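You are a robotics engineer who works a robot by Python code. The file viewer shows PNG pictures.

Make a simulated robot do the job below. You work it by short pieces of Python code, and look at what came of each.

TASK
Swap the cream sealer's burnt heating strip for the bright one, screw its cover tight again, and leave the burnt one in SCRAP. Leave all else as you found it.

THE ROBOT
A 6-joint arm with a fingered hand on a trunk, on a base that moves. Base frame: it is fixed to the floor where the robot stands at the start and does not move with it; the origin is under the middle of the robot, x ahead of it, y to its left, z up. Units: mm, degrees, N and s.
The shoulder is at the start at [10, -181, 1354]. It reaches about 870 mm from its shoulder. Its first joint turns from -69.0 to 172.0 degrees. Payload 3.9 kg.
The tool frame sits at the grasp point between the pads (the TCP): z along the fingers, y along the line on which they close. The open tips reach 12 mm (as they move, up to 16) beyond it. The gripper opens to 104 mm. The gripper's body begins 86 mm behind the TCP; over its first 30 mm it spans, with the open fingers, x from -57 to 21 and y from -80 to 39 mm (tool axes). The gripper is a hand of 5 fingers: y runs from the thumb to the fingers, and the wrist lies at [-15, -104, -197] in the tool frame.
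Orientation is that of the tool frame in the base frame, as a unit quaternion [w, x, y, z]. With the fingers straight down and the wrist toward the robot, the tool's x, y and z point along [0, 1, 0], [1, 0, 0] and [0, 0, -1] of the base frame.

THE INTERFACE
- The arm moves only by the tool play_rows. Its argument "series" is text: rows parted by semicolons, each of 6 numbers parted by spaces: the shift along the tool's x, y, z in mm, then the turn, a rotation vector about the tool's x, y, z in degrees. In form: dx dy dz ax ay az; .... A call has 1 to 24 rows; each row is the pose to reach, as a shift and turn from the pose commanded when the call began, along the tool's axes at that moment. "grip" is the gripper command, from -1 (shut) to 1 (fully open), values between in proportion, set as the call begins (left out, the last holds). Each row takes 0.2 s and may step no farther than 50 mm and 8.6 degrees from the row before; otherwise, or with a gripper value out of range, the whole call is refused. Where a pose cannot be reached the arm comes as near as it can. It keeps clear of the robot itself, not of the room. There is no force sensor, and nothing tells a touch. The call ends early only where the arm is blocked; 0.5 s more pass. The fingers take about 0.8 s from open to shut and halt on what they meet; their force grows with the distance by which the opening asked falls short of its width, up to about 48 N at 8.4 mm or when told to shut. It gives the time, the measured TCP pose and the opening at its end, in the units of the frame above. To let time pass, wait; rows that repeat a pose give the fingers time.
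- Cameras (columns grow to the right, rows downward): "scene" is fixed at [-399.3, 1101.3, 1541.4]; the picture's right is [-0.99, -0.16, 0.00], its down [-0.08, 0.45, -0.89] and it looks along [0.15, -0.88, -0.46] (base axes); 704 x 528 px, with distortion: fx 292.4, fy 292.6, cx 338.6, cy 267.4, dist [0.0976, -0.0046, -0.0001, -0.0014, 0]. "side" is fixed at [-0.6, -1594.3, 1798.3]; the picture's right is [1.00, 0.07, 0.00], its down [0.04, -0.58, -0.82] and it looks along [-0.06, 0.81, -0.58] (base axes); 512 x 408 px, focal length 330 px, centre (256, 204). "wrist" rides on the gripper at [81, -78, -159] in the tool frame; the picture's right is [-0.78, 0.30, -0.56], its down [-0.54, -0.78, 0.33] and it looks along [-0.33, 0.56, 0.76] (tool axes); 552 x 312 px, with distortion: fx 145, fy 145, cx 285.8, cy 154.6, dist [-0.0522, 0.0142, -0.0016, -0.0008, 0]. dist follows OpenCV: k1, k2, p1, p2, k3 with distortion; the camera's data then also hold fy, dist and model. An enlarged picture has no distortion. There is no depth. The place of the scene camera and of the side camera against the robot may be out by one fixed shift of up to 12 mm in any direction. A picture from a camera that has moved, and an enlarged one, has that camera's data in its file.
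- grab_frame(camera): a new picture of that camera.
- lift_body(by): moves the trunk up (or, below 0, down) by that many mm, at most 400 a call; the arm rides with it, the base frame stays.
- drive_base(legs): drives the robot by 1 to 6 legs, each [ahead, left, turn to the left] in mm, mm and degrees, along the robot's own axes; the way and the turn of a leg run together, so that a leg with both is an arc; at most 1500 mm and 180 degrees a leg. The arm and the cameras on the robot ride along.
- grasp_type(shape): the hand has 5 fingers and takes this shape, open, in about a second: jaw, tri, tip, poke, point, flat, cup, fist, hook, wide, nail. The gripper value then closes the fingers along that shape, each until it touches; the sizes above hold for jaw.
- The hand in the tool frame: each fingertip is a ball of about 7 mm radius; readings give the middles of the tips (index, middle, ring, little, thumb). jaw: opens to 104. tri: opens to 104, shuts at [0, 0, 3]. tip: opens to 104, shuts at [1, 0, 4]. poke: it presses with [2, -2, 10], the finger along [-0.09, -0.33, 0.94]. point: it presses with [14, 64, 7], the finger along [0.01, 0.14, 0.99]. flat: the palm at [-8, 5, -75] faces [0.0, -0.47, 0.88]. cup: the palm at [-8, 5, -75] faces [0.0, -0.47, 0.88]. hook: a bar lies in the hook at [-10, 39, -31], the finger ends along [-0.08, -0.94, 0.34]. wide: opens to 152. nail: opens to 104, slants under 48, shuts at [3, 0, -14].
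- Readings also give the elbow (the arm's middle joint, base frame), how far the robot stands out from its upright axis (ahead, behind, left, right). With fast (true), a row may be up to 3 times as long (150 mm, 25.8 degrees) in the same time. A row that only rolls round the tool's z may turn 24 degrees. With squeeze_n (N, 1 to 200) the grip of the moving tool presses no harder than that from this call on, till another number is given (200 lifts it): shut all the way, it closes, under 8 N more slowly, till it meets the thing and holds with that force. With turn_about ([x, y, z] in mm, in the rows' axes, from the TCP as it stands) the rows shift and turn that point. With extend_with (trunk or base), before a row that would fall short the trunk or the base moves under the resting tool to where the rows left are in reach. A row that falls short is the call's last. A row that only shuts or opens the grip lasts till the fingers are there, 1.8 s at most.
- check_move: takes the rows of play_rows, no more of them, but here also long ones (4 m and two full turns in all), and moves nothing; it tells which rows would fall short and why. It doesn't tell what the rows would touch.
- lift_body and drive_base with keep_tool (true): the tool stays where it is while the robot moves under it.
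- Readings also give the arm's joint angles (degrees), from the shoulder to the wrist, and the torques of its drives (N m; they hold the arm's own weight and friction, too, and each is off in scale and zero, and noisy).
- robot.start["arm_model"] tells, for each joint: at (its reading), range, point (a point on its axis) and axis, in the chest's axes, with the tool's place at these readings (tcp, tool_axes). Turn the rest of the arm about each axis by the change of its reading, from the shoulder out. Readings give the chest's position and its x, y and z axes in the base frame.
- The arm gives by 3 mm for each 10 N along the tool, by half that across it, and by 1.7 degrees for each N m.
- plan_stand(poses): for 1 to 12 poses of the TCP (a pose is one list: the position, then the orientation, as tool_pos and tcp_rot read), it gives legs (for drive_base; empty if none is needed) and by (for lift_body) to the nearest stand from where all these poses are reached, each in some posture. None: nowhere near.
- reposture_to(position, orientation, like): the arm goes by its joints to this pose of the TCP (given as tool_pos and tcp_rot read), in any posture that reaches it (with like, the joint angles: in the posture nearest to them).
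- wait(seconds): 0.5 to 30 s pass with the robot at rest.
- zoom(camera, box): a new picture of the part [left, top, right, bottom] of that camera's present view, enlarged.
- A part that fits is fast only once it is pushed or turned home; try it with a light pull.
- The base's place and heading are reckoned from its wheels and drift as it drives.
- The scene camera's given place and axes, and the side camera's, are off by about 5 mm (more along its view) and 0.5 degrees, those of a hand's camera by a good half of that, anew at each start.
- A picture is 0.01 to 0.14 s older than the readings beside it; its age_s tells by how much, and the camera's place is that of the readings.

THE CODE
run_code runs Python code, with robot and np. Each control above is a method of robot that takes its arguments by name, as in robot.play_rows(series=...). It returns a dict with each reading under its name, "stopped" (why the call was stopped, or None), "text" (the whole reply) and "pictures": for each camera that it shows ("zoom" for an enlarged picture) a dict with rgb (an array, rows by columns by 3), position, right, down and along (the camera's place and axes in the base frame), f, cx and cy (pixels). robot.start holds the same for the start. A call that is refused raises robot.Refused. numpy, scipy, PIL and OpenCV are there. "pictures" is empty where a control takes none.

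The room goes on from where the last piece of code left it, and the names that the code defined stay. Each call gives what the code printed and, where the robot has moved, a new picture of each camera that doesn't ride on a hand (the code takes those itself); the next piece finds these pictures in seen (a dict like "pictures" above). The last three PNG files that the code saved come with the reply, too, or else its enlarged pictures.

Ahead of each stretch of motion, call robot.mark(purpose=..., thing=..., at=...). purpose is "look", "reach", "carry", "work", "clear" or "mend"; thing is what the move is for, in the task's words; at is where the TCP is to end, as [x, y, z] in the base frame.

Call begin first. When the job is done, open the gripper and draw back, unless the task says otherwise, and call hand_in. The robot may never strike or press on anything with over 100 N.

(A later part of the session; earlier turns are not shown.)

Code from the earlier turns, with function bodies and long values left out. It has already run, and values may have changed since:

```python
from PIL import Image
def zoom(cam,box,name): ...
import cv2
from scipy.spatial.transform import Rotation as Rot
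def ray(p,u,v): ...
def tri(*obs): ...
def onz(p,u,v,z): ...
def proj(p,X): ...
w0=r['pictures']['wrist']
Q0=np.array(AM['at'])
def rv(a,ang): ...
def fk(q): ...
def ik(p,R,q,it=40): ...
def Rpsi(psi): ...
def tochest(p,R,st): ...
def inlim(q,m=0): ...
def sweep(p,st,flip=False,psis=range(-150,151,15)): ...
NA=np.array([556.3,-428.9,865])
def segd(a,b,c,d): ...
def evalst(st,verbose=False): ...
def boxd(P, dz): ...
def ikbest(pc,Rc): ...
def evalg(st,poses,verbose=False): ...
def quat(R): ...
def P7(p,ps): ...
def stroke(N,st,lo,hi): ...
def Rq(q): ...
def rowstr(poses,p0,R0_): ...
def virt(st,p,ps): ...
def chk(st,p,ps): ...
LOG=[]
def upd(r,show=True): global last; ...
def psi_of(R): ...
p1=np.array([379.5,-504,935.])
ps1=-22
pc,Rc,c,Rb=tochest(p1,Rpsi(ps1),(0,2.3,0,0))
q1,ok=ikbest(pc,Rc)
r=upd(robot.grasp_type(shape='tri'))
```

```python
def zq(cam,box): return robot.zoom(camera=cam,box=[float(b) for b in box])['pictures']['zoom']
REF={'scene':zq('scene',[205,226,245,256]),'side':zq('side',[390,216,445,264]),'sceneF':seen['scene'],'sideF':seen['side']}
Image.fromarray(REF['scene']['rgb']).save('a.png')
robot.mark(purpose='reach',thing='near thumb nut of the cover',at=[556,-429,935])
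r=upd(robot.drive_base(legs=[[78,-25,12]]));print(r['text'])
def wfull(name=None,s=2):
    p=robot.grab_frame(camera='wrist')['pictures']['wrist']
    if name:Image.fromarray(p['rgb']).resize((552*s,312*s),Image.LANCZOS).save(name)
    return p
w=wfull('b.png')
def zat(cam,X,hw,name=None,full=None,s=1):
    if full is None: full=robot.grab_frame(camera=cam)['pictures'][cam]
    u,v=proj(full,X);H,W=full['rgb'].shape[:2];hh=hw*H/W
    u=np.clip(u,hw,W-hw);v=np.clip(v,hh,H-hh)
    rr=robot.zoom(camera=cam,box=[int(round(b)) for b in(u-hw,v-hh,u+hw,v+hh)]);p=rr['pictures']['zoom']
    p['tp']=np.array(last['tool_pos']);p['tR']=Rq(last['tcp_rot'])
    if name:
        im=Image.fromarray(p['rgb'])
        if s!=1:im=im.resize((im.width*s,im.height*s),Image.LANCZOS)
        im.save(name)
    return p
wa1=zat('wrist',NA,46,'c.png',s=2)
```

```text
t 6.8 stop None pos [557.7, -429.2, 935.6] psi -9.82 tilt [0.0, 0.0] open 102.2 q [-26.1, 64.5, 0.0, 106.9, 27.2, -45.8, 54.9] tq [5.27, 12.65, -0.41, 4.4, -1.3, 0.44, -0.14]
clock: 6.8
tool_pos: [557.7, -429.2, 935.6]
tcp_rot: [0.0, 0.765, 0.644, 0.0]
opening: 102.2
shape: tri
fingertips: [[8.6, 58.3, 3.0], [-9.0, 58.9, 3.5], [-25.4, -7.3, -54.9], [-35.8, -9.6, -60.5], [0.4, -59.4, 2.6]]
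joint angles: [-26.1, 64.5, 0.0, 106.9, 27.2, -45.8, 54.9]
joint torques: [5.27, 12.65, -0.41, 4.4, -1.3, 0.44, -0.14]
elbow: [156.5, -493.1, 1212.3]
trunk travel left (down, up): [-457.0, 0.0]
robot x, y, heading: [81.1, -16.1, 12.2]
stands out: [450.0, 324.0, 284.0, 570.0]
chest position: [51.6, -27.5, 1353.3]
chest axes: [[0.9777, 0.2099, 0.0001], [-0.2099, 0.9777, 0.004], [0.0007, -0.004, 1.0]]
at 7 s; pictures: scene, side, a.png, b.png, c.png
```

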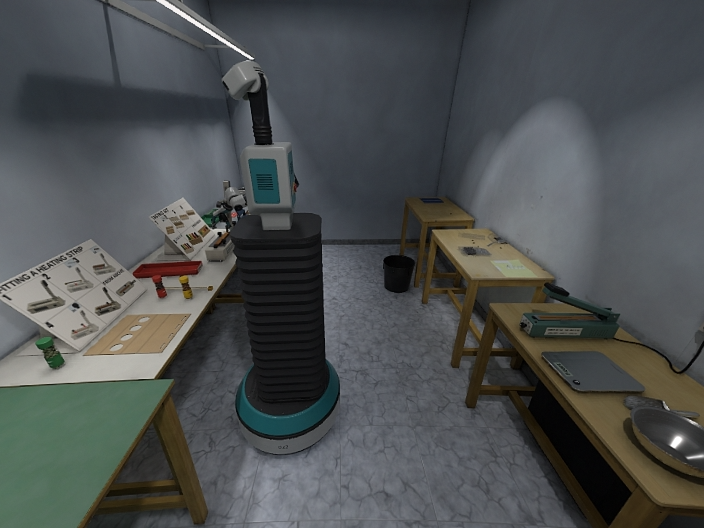

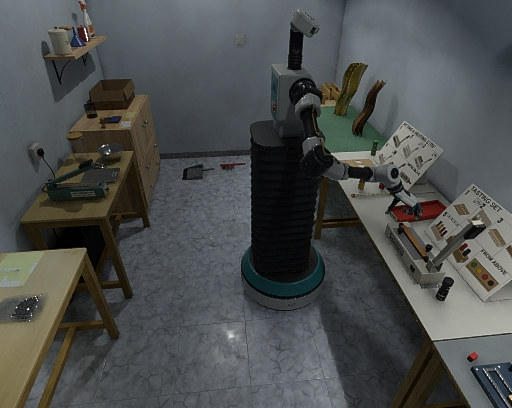

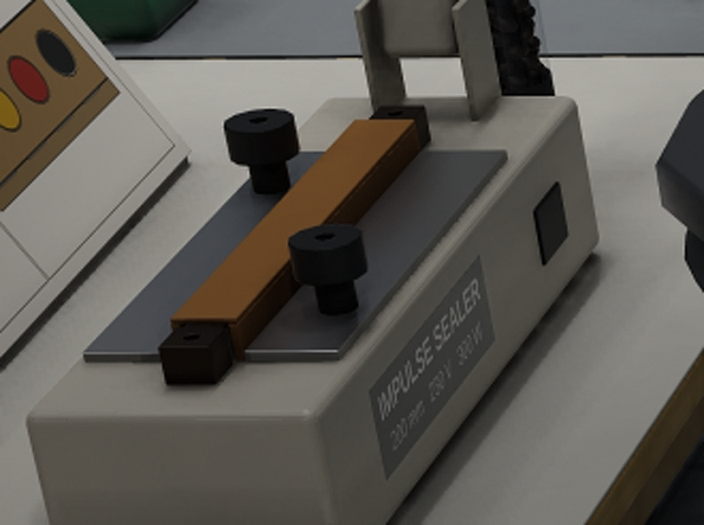

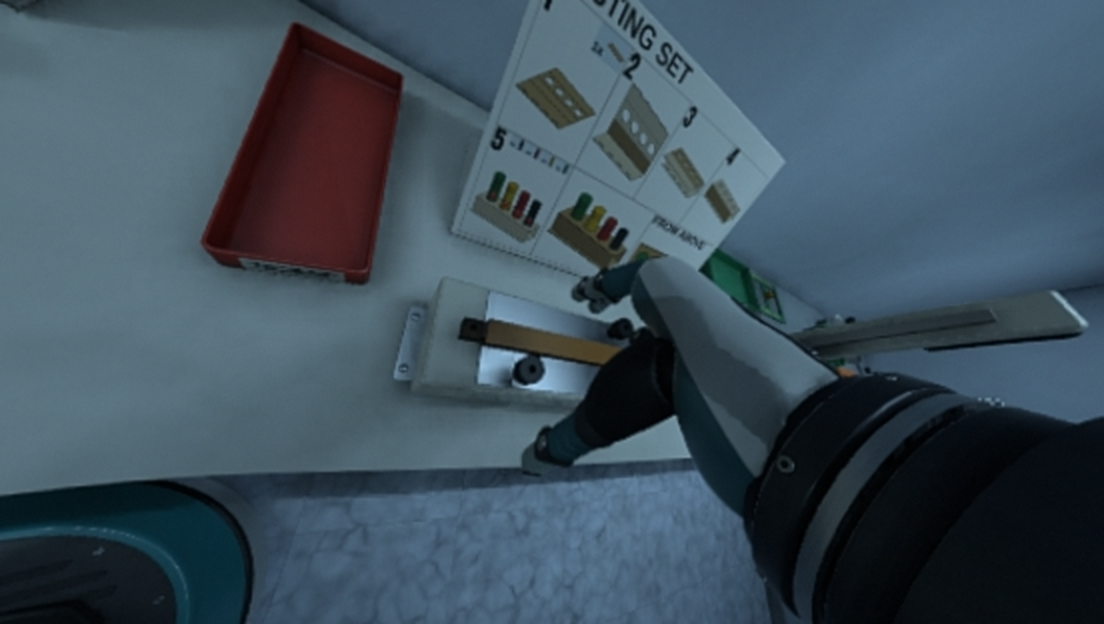

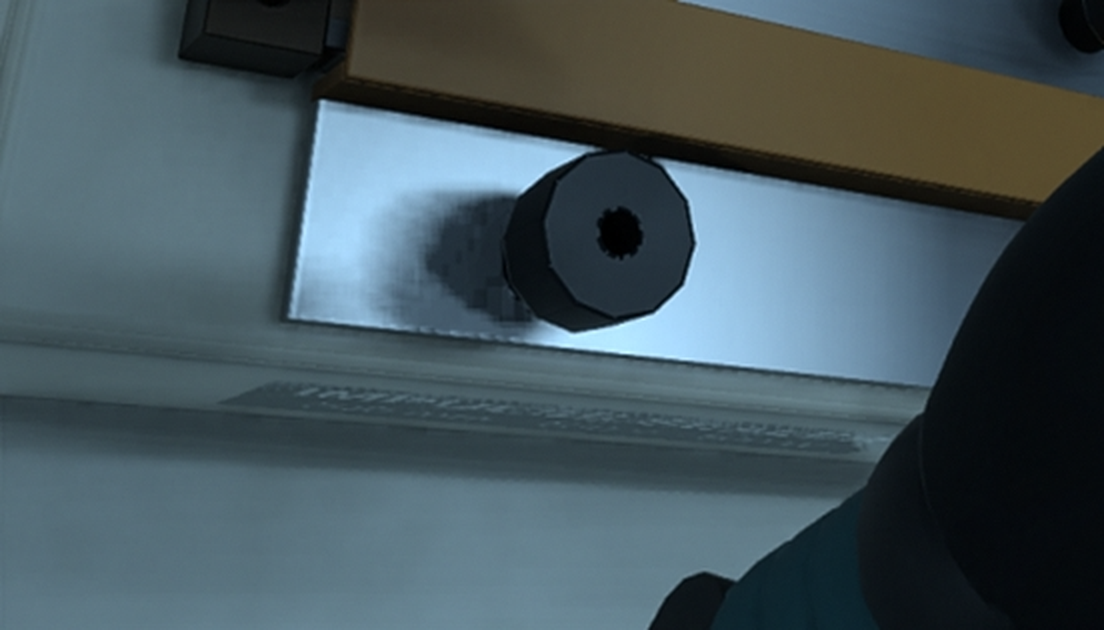

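```python
from PIL import ImageDraw
FEAT={'nutA':[556.3,-428.9,872],'nutB':[640.8,-534.3,872],'endA':[579.8,-371.9,854],'endB':[616.8,-592.4,854],'plA1':[538.1,-392.9,841.4],'plA2':[628,-376.5,841.4]}
def snap(feats,hw=46):
    full=robot.grab_frame(camera='wrist')['pictures']['wrist'];out={'full':full}
    full['tp']=np.array(last['tool_pos']);full['tR']=Rq(last['tcp_rot'])
    for k,X in feats.items():
        u,v=proj(full,X)
        if 0<u<552 and 0<v<312 and (np.array(X)-full['position'])@full['along']>0: out[k]=zat('wrist',X,hw,full=full)
    return out
def ortho(p,X,half=25,sc=8,ang=0,gain=1.0):
    n=int(2*half*sc);g=(np.arange(n)-(n-1)/2)/sc
    a=np.radians(ang);ex=np.array([np.cos(a),np.sin(a),0]);ey=np.array([-np.sin(a),np.cos(a),0])
    P=np.array(X,float)+g[None,:,None]*ex-g[:,None,None]*ey
    uv=proj(p,P.reshape(-1,3)).reshape(2,n,n).astype(np.float32)
    im=cv2.remap(p['rgb'],uv[0],uv[1],cv2.INTER_CUBIC)
    return np.clip(255*(im/255.)**(1/gain),0,255).astype(np.uint8)
def grid(im,half,sc,label='',step=5):
    I=Image.fromarray(im);d=ImageDraw.Draw(I);n=im.shape[0];c=(n-1)/2
    for k in range(-int(half//step),int(half//step)+1):
        for j in range(-int(half//step),int(half//step)+1):
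            x,y=c+k*step*sc,c+j*step*sc;col=(255,0,0) if k==0 and j==0 else (255,255,0)
            d.line([x-2,y,x+2,y],fill=col);d.line([x,y-2,x,y+2],fill=col)
    d.text((3,3),label,fill=(255,255,255));return np.array(I)
def tile(ims,cols,name):
    h=max(i.shape[0] for i in ims);w=max(i.shape[1] for i in ims);rows=(len(ims)+cols-1)//cols
    T=np.zeros((rows*h,cols*w,3),np.uint8)
    for k,i in enumerate(ims):T[k//cols*h:k//cols*h+i.shape[0],k%cols*w:k%cols*w+i.shape[1]]=i
    Image.fromarray(T).save(name)
S1=snap(FEAT)
# motion helpers: commanded pose is tracked here
cur={'p':np.array(last['tool_pos']),'R':Rq(last['tcp_rot'])}
def play(poses,**kw):
    r=robot.play_rows(series=rowstr(poses,cur['p'],cur['R']),**kw);upd(r)
    cur['p']=np.array(poses[-1][0],float);cur['R']=poses[-1][1]
    if r['stopped']:print('STOPPED',r['text'])
    return r
def ease(n): 
    s=np.arange(1,n+1)/n;return 0.55*s+0.45*(3*s*s-2*s**3)
def line(p,ps,n=None,p0=None,ps0=None,step=40,astep=8):
    p0=cur['p'] if p0 is None else np.array(p0,float);ps0=psi_of(cur['R']) if ps0 is None else ps0;p=np.array(p,float)
    if n is None:n=int(max(2,np.ceil(1.23*np.linalg.norm(p-p0)/step),np.ceil(1.23*abs(ps-ps0)/astep)))
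    return [(p0+s*(p-p0),Rpsi(ps0+s*(ps-ps0))) for s in ease(n)]
tile([grid(ortho(S1[k],FEAT[k],gain=1.6),25,8,k) for k in FEAT if k in S1],3,'a.png')
rows=line([556.5,-429,900],-95)
print(robot.check_move(series=rowstr(rows,cur['p'],cur['R']))['text'])
```

```text
every row is in reach
fingertips at the last pose, as now bent (base frame): [[560.0, -488.0, 896.0], [542.0, -487.0, 895.0], [532.0, -420.0, 954.0], [521.0, -417.0, 960.0], [561.0, -369.0, 898.0]]
at 7 s; pictures: scene, side, a.png
```

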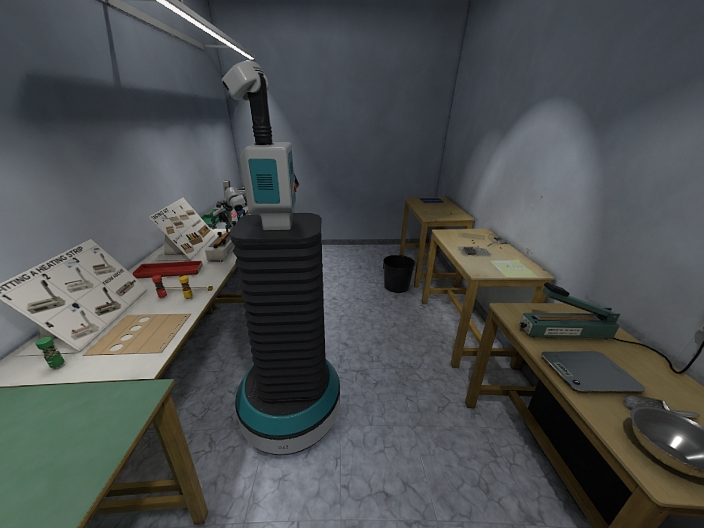

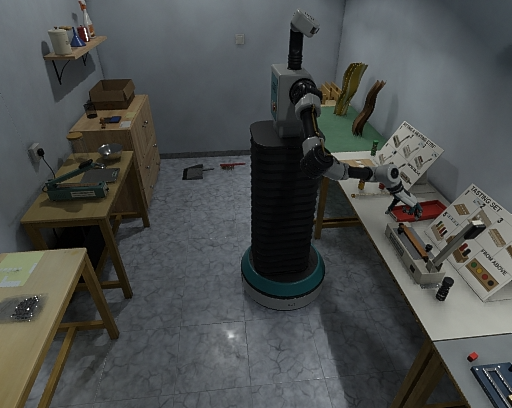

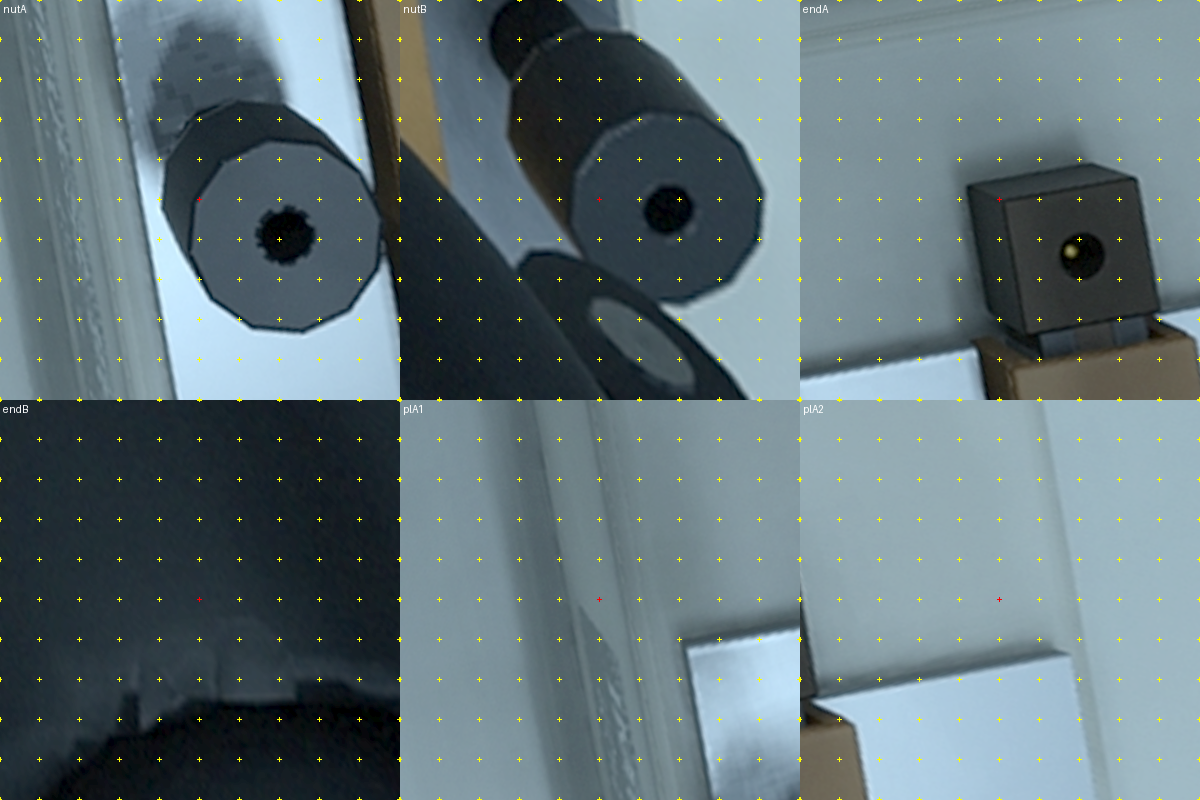

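```python
robot.mark(purpose='reach',thing='near thumb nut of the cover',at=[566,-433,903])
r=play(line([566,-433,903],-95),grip=-0.1);print(r['fingertips'])
for k in FEAT:FEAT[k]=np.array(FEAT[k],float)+[10,-5,0]
FEAT['nutB']+=[-1.5,3.5,0]
S2=snap(FEAT)
tile([grid(ortho(S2[k],FEAT[k],gain=1.6),25,8,k) for k in FEAT if k in S2],3,'a.png')
Image.fromarray(S2['full']['rgb']).resize((1104,624),Image.LANCZOS).save('b.png')
```

```text
t 10.6 stop None pos [566.0, -433.0, 900.6] psi -94.93 tilt [-0.0039, 0.0022] open 47.6 q [13.2, 24.8, 0.0, 80.3, -12.6, -101.4, 97.7] tq [10.58, 8.33, -0.33, 7.22, -1.43, -0.02, -0.19]
[[9.0, 30.4, 4.2], [-8.8, 31.5, 2.7], [-24.8, -7.6, -56.0], [-36.3, -8.1, -61.8], [-0.1, -31.7, 3.2]]
at 11 s; pictures: scene, side, a.png, b.png
```

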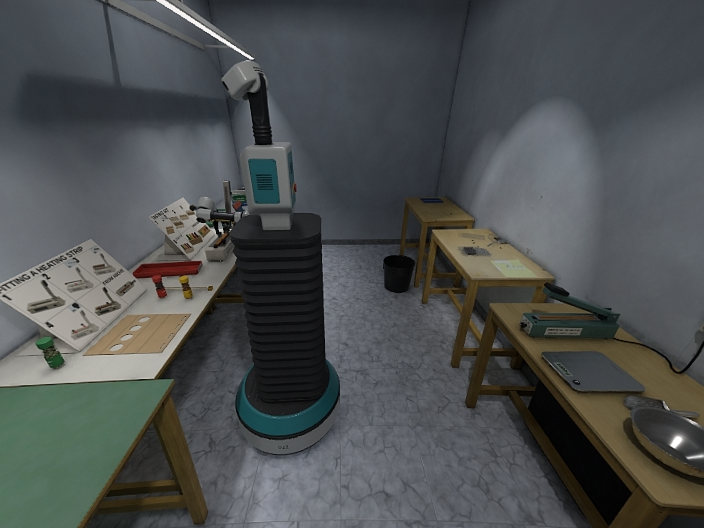

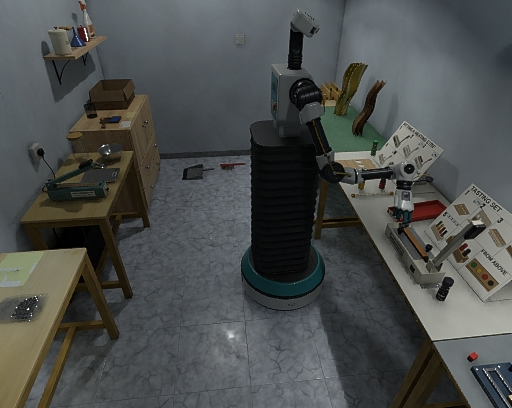

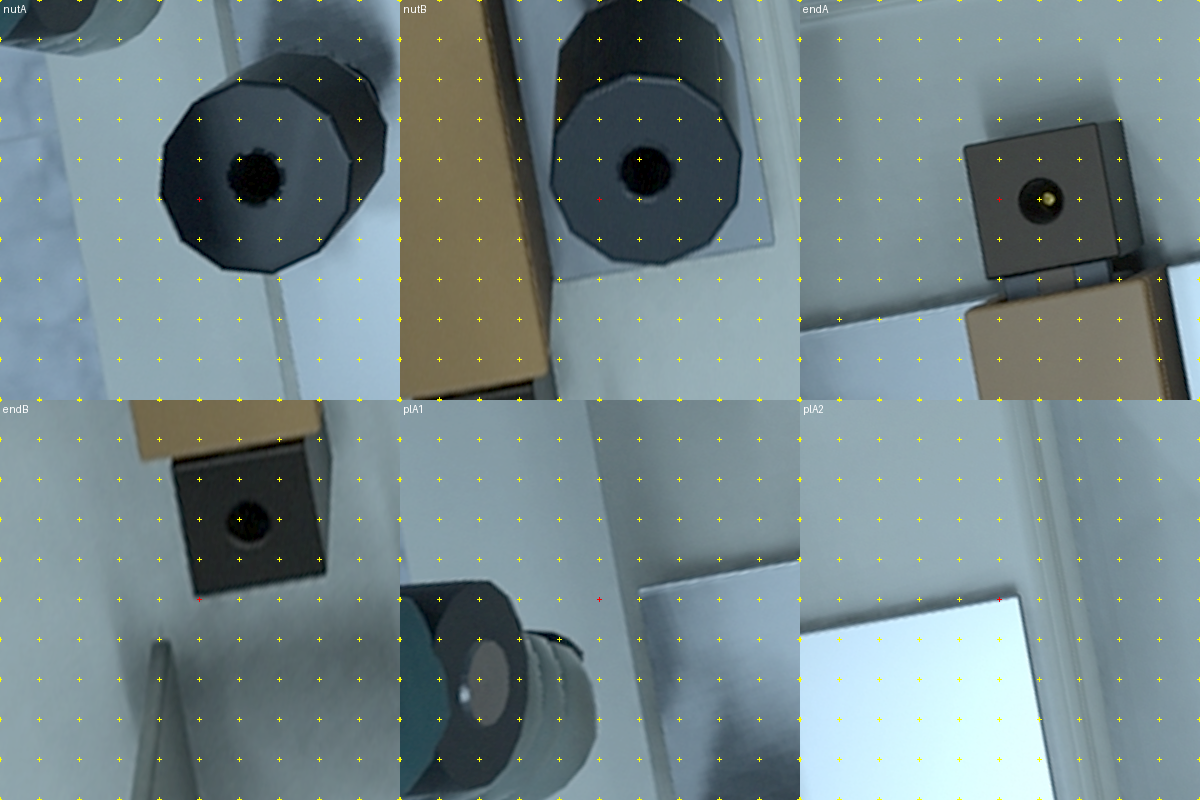

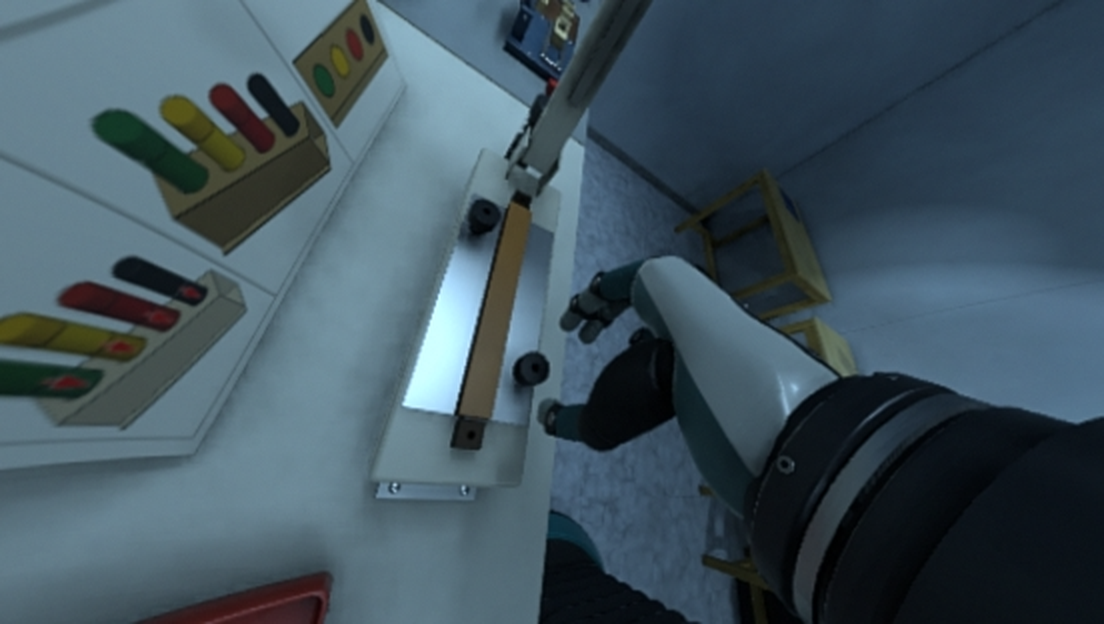

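```python
def tips(r=None):
    r=r or last;return np.array(r['tool_pos'])+np.array(r['fingertips'])@Rq(r['tcp_rot']).T
def overlay(p,pts,name,rad=7,s=1,gain=1.4):
    im=np.clip(255*(p['rgb']/255.)**(1/gain),0,255).astype(np.uint8)
    I=Image.fromarray(im).resize((im.shape[1]*s,im.shape[0]*s),Image.LANCZOS);d=ImageDraw.Draw(I)
    for X in pts:
        X=np.array(X,float);w=X-p['position'];w/=np.linalg.norm(w);a=np.cross(w,[0,0.1,1]);a/=np.linalg.norm(a);b=np.cross(w,a)
        for t in np.linspace(0,2*np.pi,24,endpoint=False):
            u,v=(proj(p,X+rad*(a*np.cos(t)+b*np.sin(t)))+0.5)*s-0.5;d.ellipse([u-1,v-1,u+1,v+1],fill=(255,0,0))
        u,v=(proj(p,X)+0.5)*s-0.5;d.ellipse([u-1,v-1,u+1,v+1],fill=(255,255,0))
    I.save(name)
T=tips()[[0,1,4]]
pS=zat('side',cur['p']+[-10,0,-10],20);overlay(pS,T,'a.png',s=2)
pC=zat('scene',cur['p']+[-10,0,-10],20);overlay(pC,T,'b.png')
pW=zat('wrist',cur['p']+[0,0,-3],100);overlay(pW,T,'c.png',s=2)
O1={'nutA':[567.05,-433.4,872],'nutB':[649.4,-535.55,872],'endA':[590.05,-378.8,854],'plA1':[549.0,-398.6,841.4],'plA2':[636.8,-383.4,841.4]}
O2={'nutA':[573.4,-431.15,872],'nutB':[655.1,-532.2,872],'endA':[595,-377,854],'endB':[632.9,-587.6,854],'plA1':[553.2,-396.8,841.4],'plA2':[640.3,-381.2,841.4]}
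for k in O1:print(k,tri((S1[k],*proj(S1[k],O1[k])),(S2[k],*proj(S2[k],O2[k]))))
for S in(S1,S2):
    f=S['full'];print(f['tR'].T@(f['position']-f['tp']),(f['tR'].T@np.array([f['right'],f['down'],f['along']]).T).T.round(4).tolist())
```

```text
nutA (array([ 569.63, -435.53,  863.84]), [1.3, 1.3])
nutB (array([ 655.23, -542.23,  862.69]), [1.2, 1.2])
endA (array([ 592.86, -378.74,  847.23]), [1.3, 1.3])
plA1 (array([ 550.32, -398.85,  835.67]), [1.2, 1.2])
plA2 (array([ 639.77, -382.99,  836.33]), [1.4, 1.4])
[  81.15  -77.67 -159.9 ] [[-0.7779, 0.2928, -0.5559], [-0.5321, -0.7778, 0.3347], [-0.3344, 0.5562, 0.7609]]
[  79.54  -78.27 -159.88] [[-0.7761, 0.297, -0.5562], [-0.5354, -0.7763, 0.3326], [-0.3331, 0.5559, 0.7616]]
at 11 s; pictures: a.png, b.png, c.png
```

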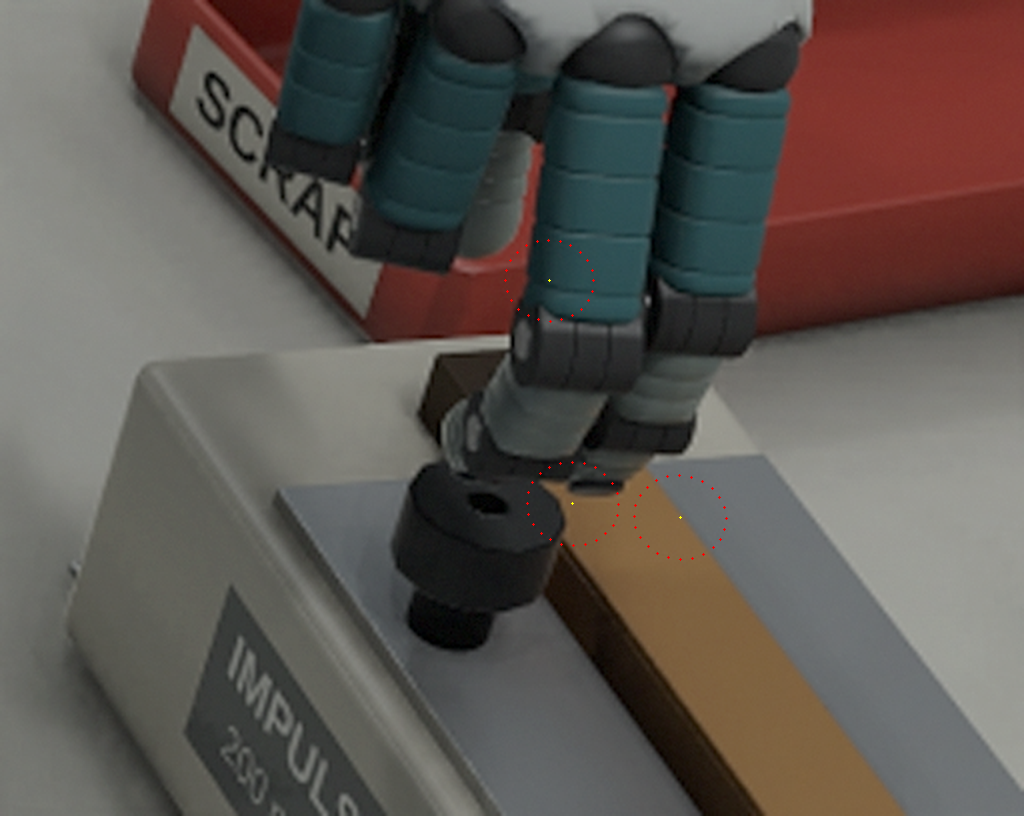

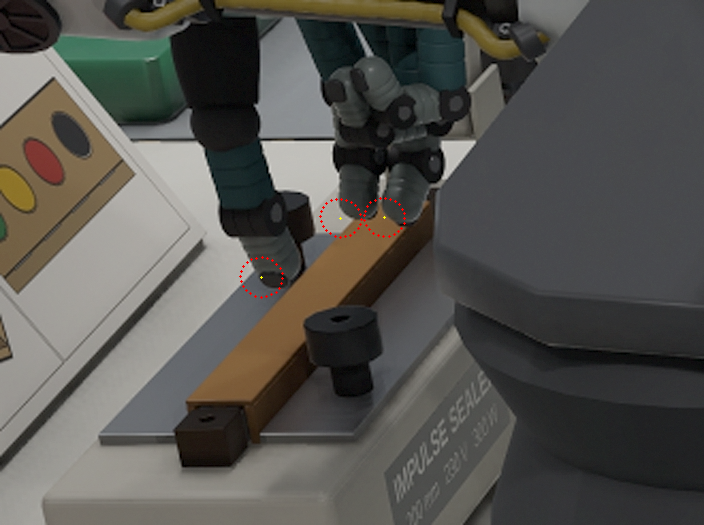

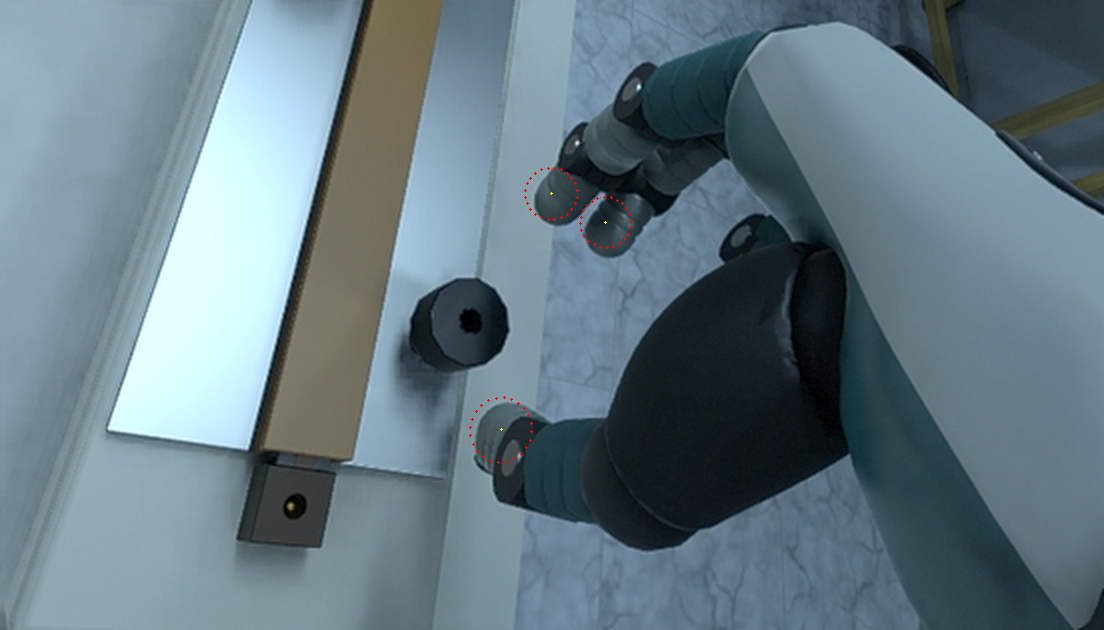

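```python
r=robot.grab_frame(camera='wrist');print(r.keys())
for k in range(2):
    f=robot.grab_frame(camera='wrist')['pictures']['wrist'];print(f['position'],f['right'].tolist(),f['down'].tolist(),f['along'].tolist(),f['dist'].tolist())
print(S2['full']['position'],[S2[k]['position'] for k in S2])
r=robot.check_move(series='0 0 0 0 0 0');print(r.keys(),r['text'])
f=w0;R_=Rq(robot.start['tcp_rot']);print(R_.T@(f['position']-robot.start['tool_pos']),(R_.T@np.array([f['right'],f['down'],f['along']]).T).T.round(4).tolist())
print(last['tcp_rot'],last['chest position'],last['robot x, y, heading'],last['trunk travel left (down, up)'])
```

```text
dict_keys(['stopped', 'text', 'taken', 'pictures'])
[ 652.6 -362.2 1060.3] [-0.7966, -0.2304, 0.5588] [-0.468, 0.8202, -0.329] [-0.3826, -0.5236, -0.7612] [-0.0522, 0.0142, -0.0016, -0.0008, 0.0]
[ 652.6 -362.2 1060.3] [-0.7966, -0.2304, 0.5588] [-0.468, 0.8202, -0.329] [-0.3826, -0.5236, -0.7612] [-0.0522, 0.0142, -0.0016, -0.0008, 0.0]
[ 652.6 -362.2 1060.3] [array([ 652.6, -362.2, 1060.3]), array([ 652.6, -362.2, 1060.3]), array([ 652.6, -362.2, 1060.3]), array([ 652.6, -362.2, 1060.3]), array([ 652.6, -362.2, 1060.3]), array([ 652.6, -362.2, 1060.3]), array([ 652.6, -362.2, 1060.3])]
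dict_keys(['stopped', 'text', 'every row is in reach', 'fingertips at the last pose, as now bent (base frame)', 'pictures']) every row is in reach
fingertips at the last pose, as now bent (base frame): [[572.0, -465.0, 898.0], [554.0, -463.0, 899.0], [541.0, -424.0, 958.0], [530.0, -422.0, 964.0], [568.0, -401.0, 899.0]]
[  82.68  -79.07 -158.96] [[-0.7745, 0.2967, -0.5585], [-0.5362, -0.7763, 0.3314], [-0.3352, 0.5562, 0.7604]]
[-0.001, 0.999, -0.043, -0.002] [51.7, -27.4, 1352.0] [80.9, -16.1, 12.2] [-457.0, 0.0]
at 11 s; pictures: scene, side
```

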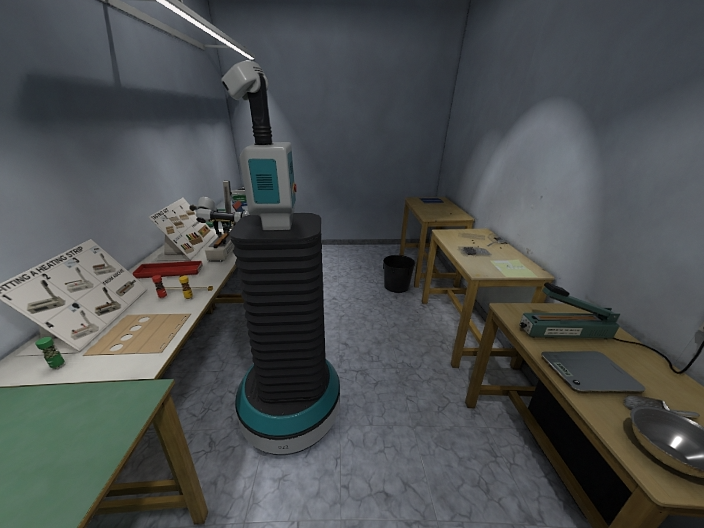

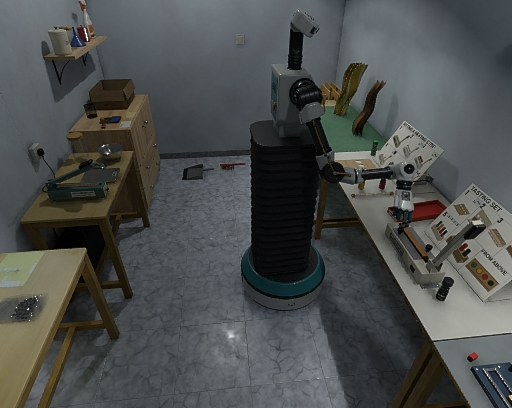

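```python
from scipy.optimize import least_squares
MP0=np.array([81.1,-78.3,-159.4]);M_=np.array([[-0.7762,0.2955,-0.5569],[-0.5346,-0.7768,0.3329],[-0.3342,0.5561,0.761]]).T
U_,_,V_=np.linalg.svd(M_);MR0=U_@V_
def camR(p):
    M=np.array([p['right'],p['down'],p['along']]).T;U,_,V=np.linalg.svd(M);return U@V
def nray(p,u,v):
    o,d=ray(p,u,v);d=np.linalg.solve(np.array([p['right'],p['down'],p['along']]).T,d);return d/np.linalg.norm(d)
VIEWS={};OBS=[];TOBS=[];PTS={}
def addview(n,S):VIEWS[n]=S['full']
def addobs(n,p,k,X,sig=0.2):
    OBS.append((n,k,nray(p,*proj(p,X)),sig));PTS.setdefault(k,np.array(X,float))
def rvm(w):return Rot.from_rotvec(w).as_matrix()
BA={}
def bundle(extra=None,show=True):
    vn=list(VIEWS);pn=list(PTS)
    def unpack(x):
        mp=MP0+x[:3];mR=rvm(x[3:6]/200)@MR0
        V={n:(VIEWS[n]['tp']+x[6+6*i:9+6*i],rvm(x[9+6*i:12+6*i]/200)@VIEWS[n]['tR']) for i,n in enumerate(vn)}
        o=6+6*len(vn);P={k:PTS[k]+x[o+3*i:o+3*i+3] for i,k in enumerate(pn)};return mp,mR,V,P
    def f(x):
        mp,mR,V,P=unpack(x);e=[x[:3]/2.5,x[3:6]/1.0]
        for i,n in enumerate(vn):
            tp,tR=V[n];c=VIEWS[n]
            e+=[x[6+6*i:9+6*i]/0.6,x[9+6*i:12+6*i]/0.45,(tp+tR@MP0-c['position'])/0.8,Rot.from_matrix(tR@MR0@camR(c).T).as_rotvec()*200/0.45]
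        for n,k,d,sig in OBS:
            tp,tR=V[n];X=mR.T@(tR.T@(P[k]-tp)-mp);e.append((X-d*(X@d))/sig)
        for Xt,d,sig in TOBS:
            X=mR.T@(Xt-mp);e.append((X-d*(X@d))/sig)
        if extra:e.append(np.atleast_1d(extra(P)))
        e.append(x[6+6*len(vn):]/100)
        return np.concatenate(e)
    s=least_squares(f,np.zeros(6+6*len(vn)+3*len(pn)));mp,mR,V,P=unpack(s.x);C=np.sqrt(np.diag(np.linalg.inv(s.jac.T@s.jac)))
    BA.update(mp=mp,mR=mR,V=V,P=P)
    if show:
        print('cost',round(2*s.cost,1),'mount',s.x[:6],C[:6])
        for i,n in enumerate(vn):print(' view',n,V[n][0],'d',s.x[6+6*i:12+6*i])
        for i,k in enumerate(pn):print(' ',k,P[k],C[6+6*len(vn)+3*i:][:3])
addview('S1',S1);addview('S2',S2)
for k in O1:addobs('S1',S1[k],k,O1[k])
for k in O2:addobs('S2',S2[k],k,O2[k])
def flat(P):return np.array([P['nutA'][2]-P['nutB'][2],P['endA'][2]-P['endB'][2],P['plA1'][2]-P['plA2'][2]])/0.3
bundle(flat)
pW1=zat('wrist',tips()[0]*0.5+tips()[1]*0.5,30);overlay(pW1,tips()[[0,1]],'a.png',s=2)
pW2=zat('wrist',tips()[4],30);overlay(pW2,tips()[[4]],'b.png',s=2)
```

```text
cost 5.5 mount [ 1.48  1.17 -0.04  0.14  0.05 -0.18] [1.66 1.64 2.5  0.73 0.55 0.98]
 view S1 [ 557.91 -429.15  935.7 ] d [ 0.21  0.05  0.1   0.16 -0.07 -0.22]
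 view S2 [ 565.51 -433.01  900.79] d [-0.49 -0.01  0.19  0.08 -0.19  0.13]
  nutA [ 571.28 -436.47  861.14] [0.59 0.58 4.32]
  nutB [ 657.63 -543.14  861.14] [1.77 2.02 4.34]
  endA [ 594.58 -379.06  843.82] [0.82 1.05 4.56]
  plA1 [ 551.58 -399.46  832.37] [0.64 0.79 4.69]
  plA2 [ 642.19 -383.35  832.4 ] [1.45 1.06 4.72]
  endB [ 634.37 -599.8   843.82] [1.58 3.07 4.57]
at 11 s; pictures: a.png, b.png
```

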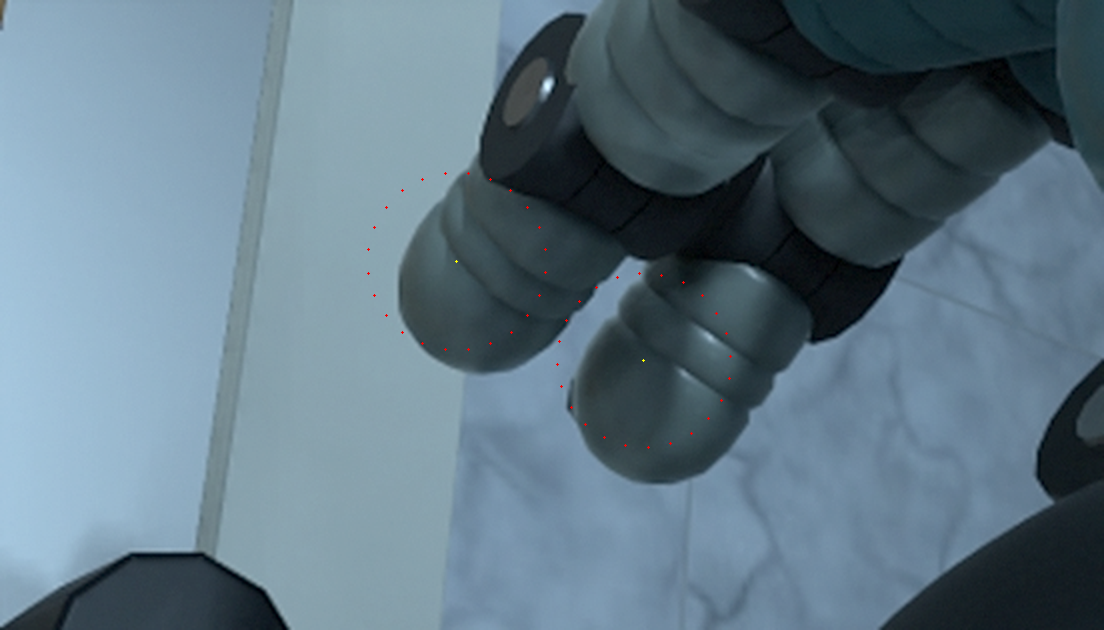

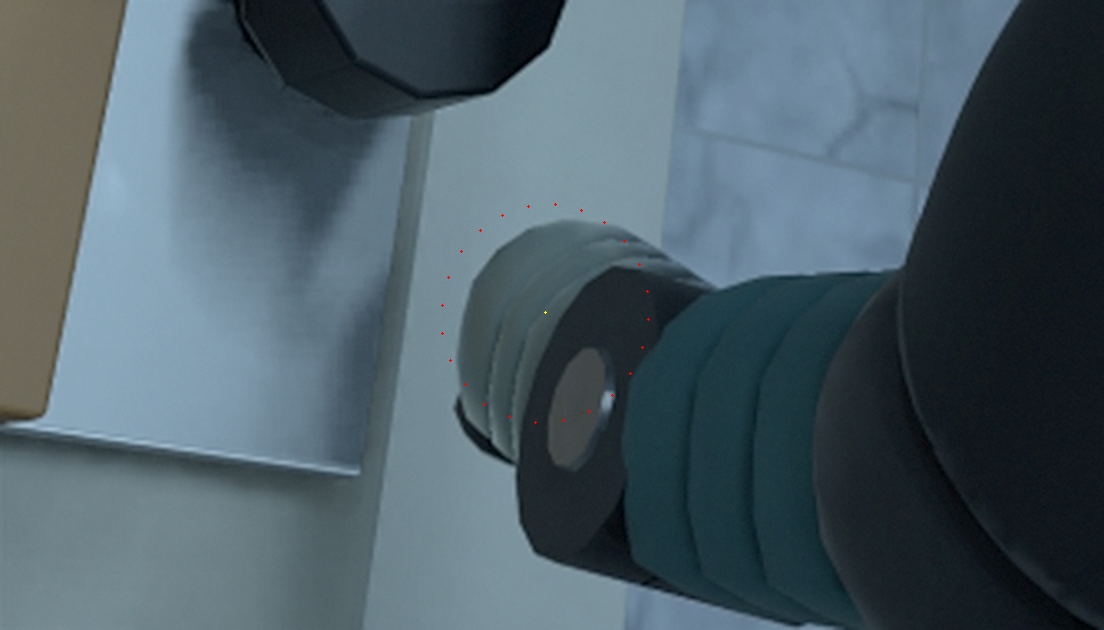

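```python
def dsp(U,V,s=2):return (U+.5)/s-.5,(V+.5)/s-.5
ft=np.array(last['fingertips'])
TOBS+= [(ft[0],nray(pW1,*dsp(485,287)),0.8),(ft[1],nray(pW1,*dsp(661,396)),0.8),(ft[4],nray(pW2,*dsp(570,338)),1.2)]
def perp(p,u,v,X):
    o,d=ray(p,u,v);w=X-o;return w-d*(w@d)
Tn=tips()
offC=np.mean([perp(pC,358,199,Tn[0]),perp(pC,402,204,Tn[1]),perp(pC,275,266,Tn[4])],axis=0);print('scene offset',offC,[perp(pC,358,199,Tn[0]),perp(pC,402,204,Tn[1]),perp(pC,275,266,Tn[4])])
def ex1(P):
    return np.r_[flat(P),(perp(pC,341,318,P['nutA'])-offC)/1.2,(np.linalg.norm(P['nutA']-P['nutB'])-135.1)/1.2,(np.linalg.norm(P['endA']-P['endB'])-223.6)/1.5]
bundle(ex1)
```

```text
scene offset [ 4.61  4.59 -4.23] [array([ 4.98,  5.41, -5.77]), array([ 5.13,  4.65, -3.79]), array([ 3.72,  3.71, -3.12])]
cost 9.1 mount [ 0.87  1.59  0.21  0.19  0.03 -0.3 ] [0.85 0.91 1.16 0.68 0.54 0.95]
 view S1 [ 557.85 -429.12  935.62] d [ 0.15  0.08  0.02  0.18 -0.03 -0.2 ]
 view S2 [ 565.44 -433.09  900.84] d [-0.56 -0.09  0.24  0.05 -0.17  0.1 ]
  nutA [ 571.09 -436.51  862.14] [0.46 0.54 0.92]
  nutB [ 656.95 -542.38  862.19] [0.82 0.92 0.96]
  endA [ 594.21 -379.41  844.83] [0.57 0.62 1.03]
  plA1 [ 551.47 -399.71  833.5 ] [0.54 0.57 1.08]
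  plA2 [ 641.54 -383.64  833.52] [0.67 0.71 1.1 ]
  endB [ 633.87 -598.9   844.81] [1.   1.19 1.05]
at 11 s; pictures: none, as the robot has not moved
```

```python
NA=BA['P']['nutA'].copy();NB=BA['P']['nutB'].copy()
FEAT={k:v.copy() for k,v in BA['P'].items()}
robot.mark(purpose='reach',thing='near thumb nut of the cover',at=[571,-436.5,860])
r=play([(np.array([569.5,-435.5,890]),Rpsi(-95)),(np.array([571.3,-436.5,874]),Rpsi(-95)),(np.array([571.3,-436.5,862]),Rpsi(-95))]);print(r['fingertips'],r['chest position'])
def fix(p,n=None):
    # picture with the calibrated mount; pose = blend of tool reading and camera reading, or the fitted one
    q=dict(p)
    if n is not None and n in BA['V']:tp,tR=BA['V'][n]
    else:
        Rc=camR(p)@MR0.T;tR=rvm(0.5*Rot.from_matrix(Rc@p['tR'].T).as_rotvec())@p['tR'];tp=0.64*p['tp']+0.36*(p['position']-tR@MP0)
    R=tR@BA['mR'];q.update(position=tp+tR@BA['mp'],right=R[:,0],down=R[:,1],along=R[:,2],tp=tp,tR=tR);return q
def show(S,feats,name='a.png',half=25,sc=8,cols=3,n=None,gain=1.6):
    tile([grid(ortho(fix(S[k],n),feats[k],half,sc,gain=gain),half,sc,k) for k in feats if k in S],cols,name)
S3=snap(FEAT);show(S3,FEAT);print(fix(S3['full'])['tp'])
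pC=zat('scene',NA+[-14,7,5],20,'b.png');pS=zat('side',NA+[-14,7,5],20,'c.png')
```

```text
t 11.5 stop None pos [570.9, -436.6, 859.2] psi -94.93 tilt [-0.0039, 0.0022] open 47.6 q [14.3, 22.8, 0.0, 71.7, -14.4, -94.0, 99.5] tq [12.04, 7.14, -0.46, 7.46, -1.66, -0.03, -0.16]
[[9.0, 30.4, 4.2], [-8.8, 31.5, 2.7], [-24.8, -7.6, -56.0], [-36.3, -8.1, -61.8], [-0.1, -31.7, 3.2]] [51.7, -27.4, 1352.0]
[ 570.19 -436.36  860.07]
at 12 s; pictures: scene, side, a.png, b.png, c.png
```

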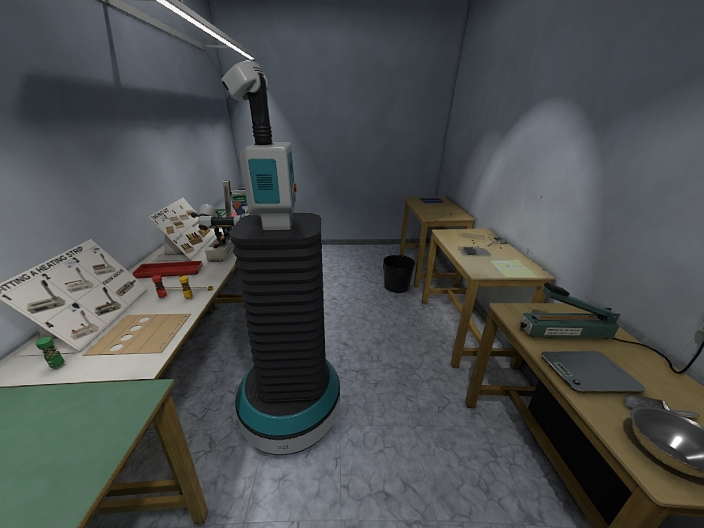

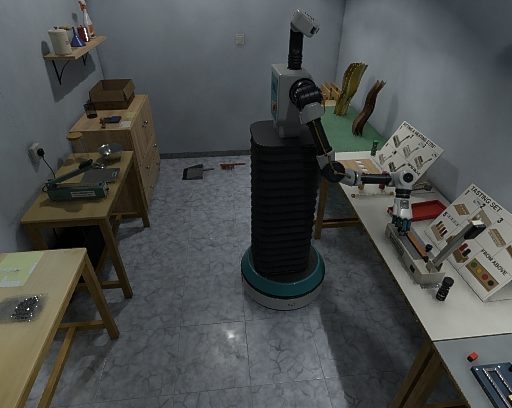

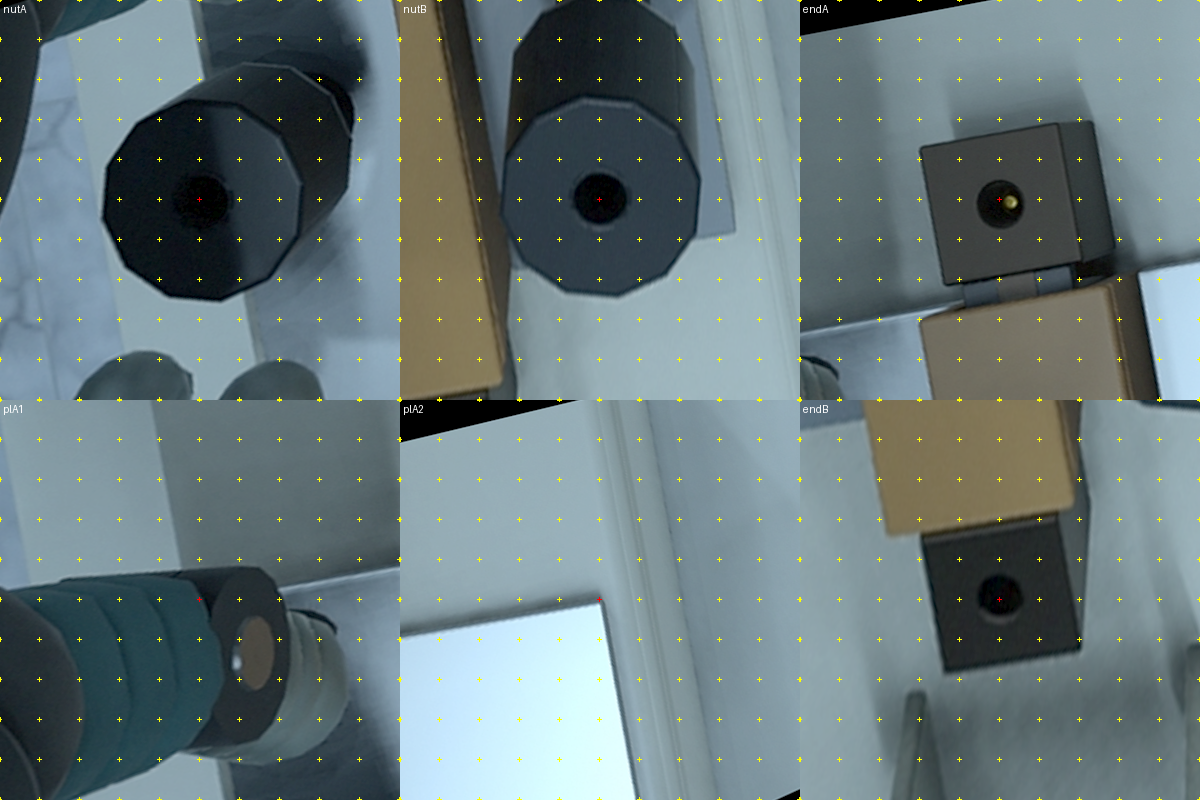

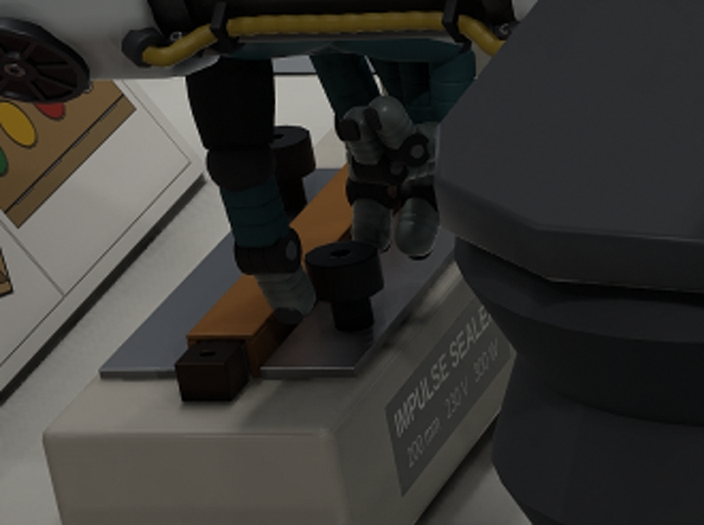

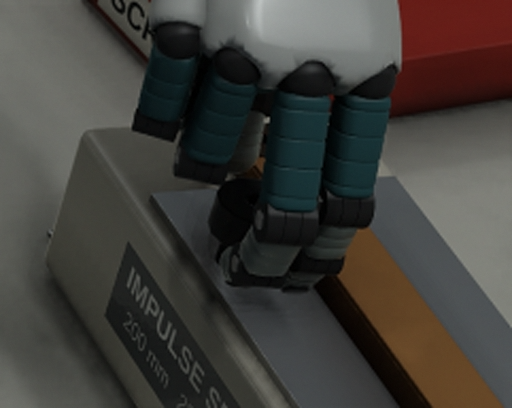

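```python
from scipy.optimize import minimize
from scipy.ndimage import map_coordinates,gaussian_filter
def gray(p):return gaussian_filter(np.sqrt(p['rgb'].astype(float).mean(2)),0.7)
def fitnut(p,X,R=12.6,srch=2.5,z=None):
    # 12-gon of the head's top face on the level plane through X
    g=gray(p);X=np.array(X,float)
    k=np.arange(12);tt=np.linspace(0.12,0.88,6)
    def score(x):
        a=np.radians(x[2]+30*k);v0=np.c_[np.cos(a),np.sin(a)];a=a+np.pi/6;v1=np.c_[np.cos(a),np.sin(a)]
        n=(v0+v1);n/=np.linalg.norm(n,axis=1)[:,None]
        P=(x[3]*(v0[:,None]*(1-tt[None,:,None])+v1[:,None]*tt[None,:,None])+X[:2]+x[:2]).reshape(-1,2);N=np.repeat(n,6,0)
        def s(o):
            uv=proj(p,np.c_[P+o*N,np.full(len(P),X[2])]);return map_coordinates(g,uv[::-1],order=1,mode='nearest')
        return -np.mean(np.sqrt(np.abs(s(0.25)-s(-0.25))+0.02))
    c=[(score([i,j,a,R]),i,j,a) for i in np.arange(-srch,srch+.1,.5) for j in np.arange(-srch,srch+.1,.5) for a in(0,7.5,15,22.5)];c.sort()
    b=min((minimize(score,[i,j,a,R],method='Nelder-Mead',options=dict(initial_simplex=np.array([i,j,a,R])+np.vstack([np.zeros(4),np.diag([.3,.3,4,.2])]))) for _,i,j,a in c[:4]),key=lambda s:s.fun)
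    return X+[b.x[0],b.x[1],0],round(b.x[2]%30,1),round(b.x[3],2),round(-b.fun,2)
def hole(p,X,r=2.9,srch=3):
    g=gray(p);X=np.array(X,float);a=np.linspace(0,2*np.pi,36,endpoint=False);N=np.c_[np.cos(a),np.sin(a),0*a]
    def score(x):
        s=lambda o:map_coordinates(g,proj(p,X+[x[0],x[1],0]+(x[2]+o)*N)[::-1],order=1,mode='nearest')
        d=s(0.4)-s(-0.4);return -np.mean(np.sign(d)*np.sqrt(np.abs(d)))
    _,i,j=min((score([i,j,r]),i,j) for i in np.arange(-srch,srch+.1,.4) for j in np.arange(-srch,srch+.1,.4))
    b=minimize(score,[i,j,r],method='Nelder-Mead',options=dict(initial_simplex=np.array([i,j,r])+np.vstack([np.zeros(3),np.eye(3)*.25])))
    return X+[b.x[0],b.x[1],0],round(b.x[2],2),round(-b.fun,2)
print(fitnut(fix(S3['nutA']),NA),fitnut(fix(S3['nutB']),NB),hole(fix(S3['endA']),FEAT['endA']),hole(fix(S3['endB']),FEAT['endB']))
addview('S3',S3)
for k in('nutA','nutB'):addobs('S3',fix(S3[k]),k,fitnut(fix(S3[k]),FEAT[k])[0])
for k in('endA','endB'):addobs('S3',fix(S3[k]),k,hole(fix(S3[k]),FEAT[k])[0])
robot.mark(purpose='work',thing='unscrew the near thumb nut',at=[571,-436.5,860])
r=play([(np.array([571.6,-436.6,862]),Rpsi(-95))],grip=-1,squeeze_n=35);print(r['fingertips'])
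S4=snap({'nutA':NA});print(fitnut(fix(S4['nutA']),NA),fix(S4['full'])['tp'])
show(S4,{'nutA':NA},half=30,sc=10,cols=1)
rows=line(cur['p'],95,n=24);print(robot.check_move(series=rowstr(rows,cur['p'],cur['R']))['text'])
```

```text
(array([ 571.62, -436.5 ,  862.14]), np.float64(9.8), np.float64(12.96), np.float64(1.88)) (array([ 657.05, -542.13,  862.19]), np.float64(9.9), np.float64(12.77), np.float64(1.5)) (array([ 594.25, -379.91,  844.83]), np.float64(2.96), np.float64(1.85)) (array([ 633.88, -598.29,  844.81]), np.float64(2.65), np.float64(1.43))
t 13.7 stop None pos [570.3, -437.2, 861.5] psi -94.93 tilt [-0.0039, 0.0022] open 17.1 q [14.2, 22.8, 0.0, 71.7, -14.3, -94.1, 99.5] tq [11.57, 9.01, -0.65, 7.41, -1.98, 0.09, -0.14]
[[9.4, 14.9, 4.3], [-7.6, 15.1, 3.1], [-24.3, -6.5, -59.4], [-35.3, -8.6, -67.0], [1.1, -16.5, 3.2]]
(array([ 570.85, -437.63,  862.14]), np.float64(10.9), np.float64(12.71), np.float64(1.47)) [ 570.   -436.81  861.41]
would fall short: row 23, 24 (row 23: the arm is stretched; short by 2.0 mm and 110.0 degrees; the last pose is in reach with the trunk moved by -150.0 mm; with extend_with the robot looks for a place from which the rows are in reach)
fingertips at the last pose, as now bent (base frame): [[561.0, -423.0, 857.0], [578.0, -421.0, 858.0], [596.0, -442.0, 921.0], [607.0, -442.0, 927.0], [572.0, -454.0, 858.0]]
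at 14 s; pictures: scene, side, a.png
```

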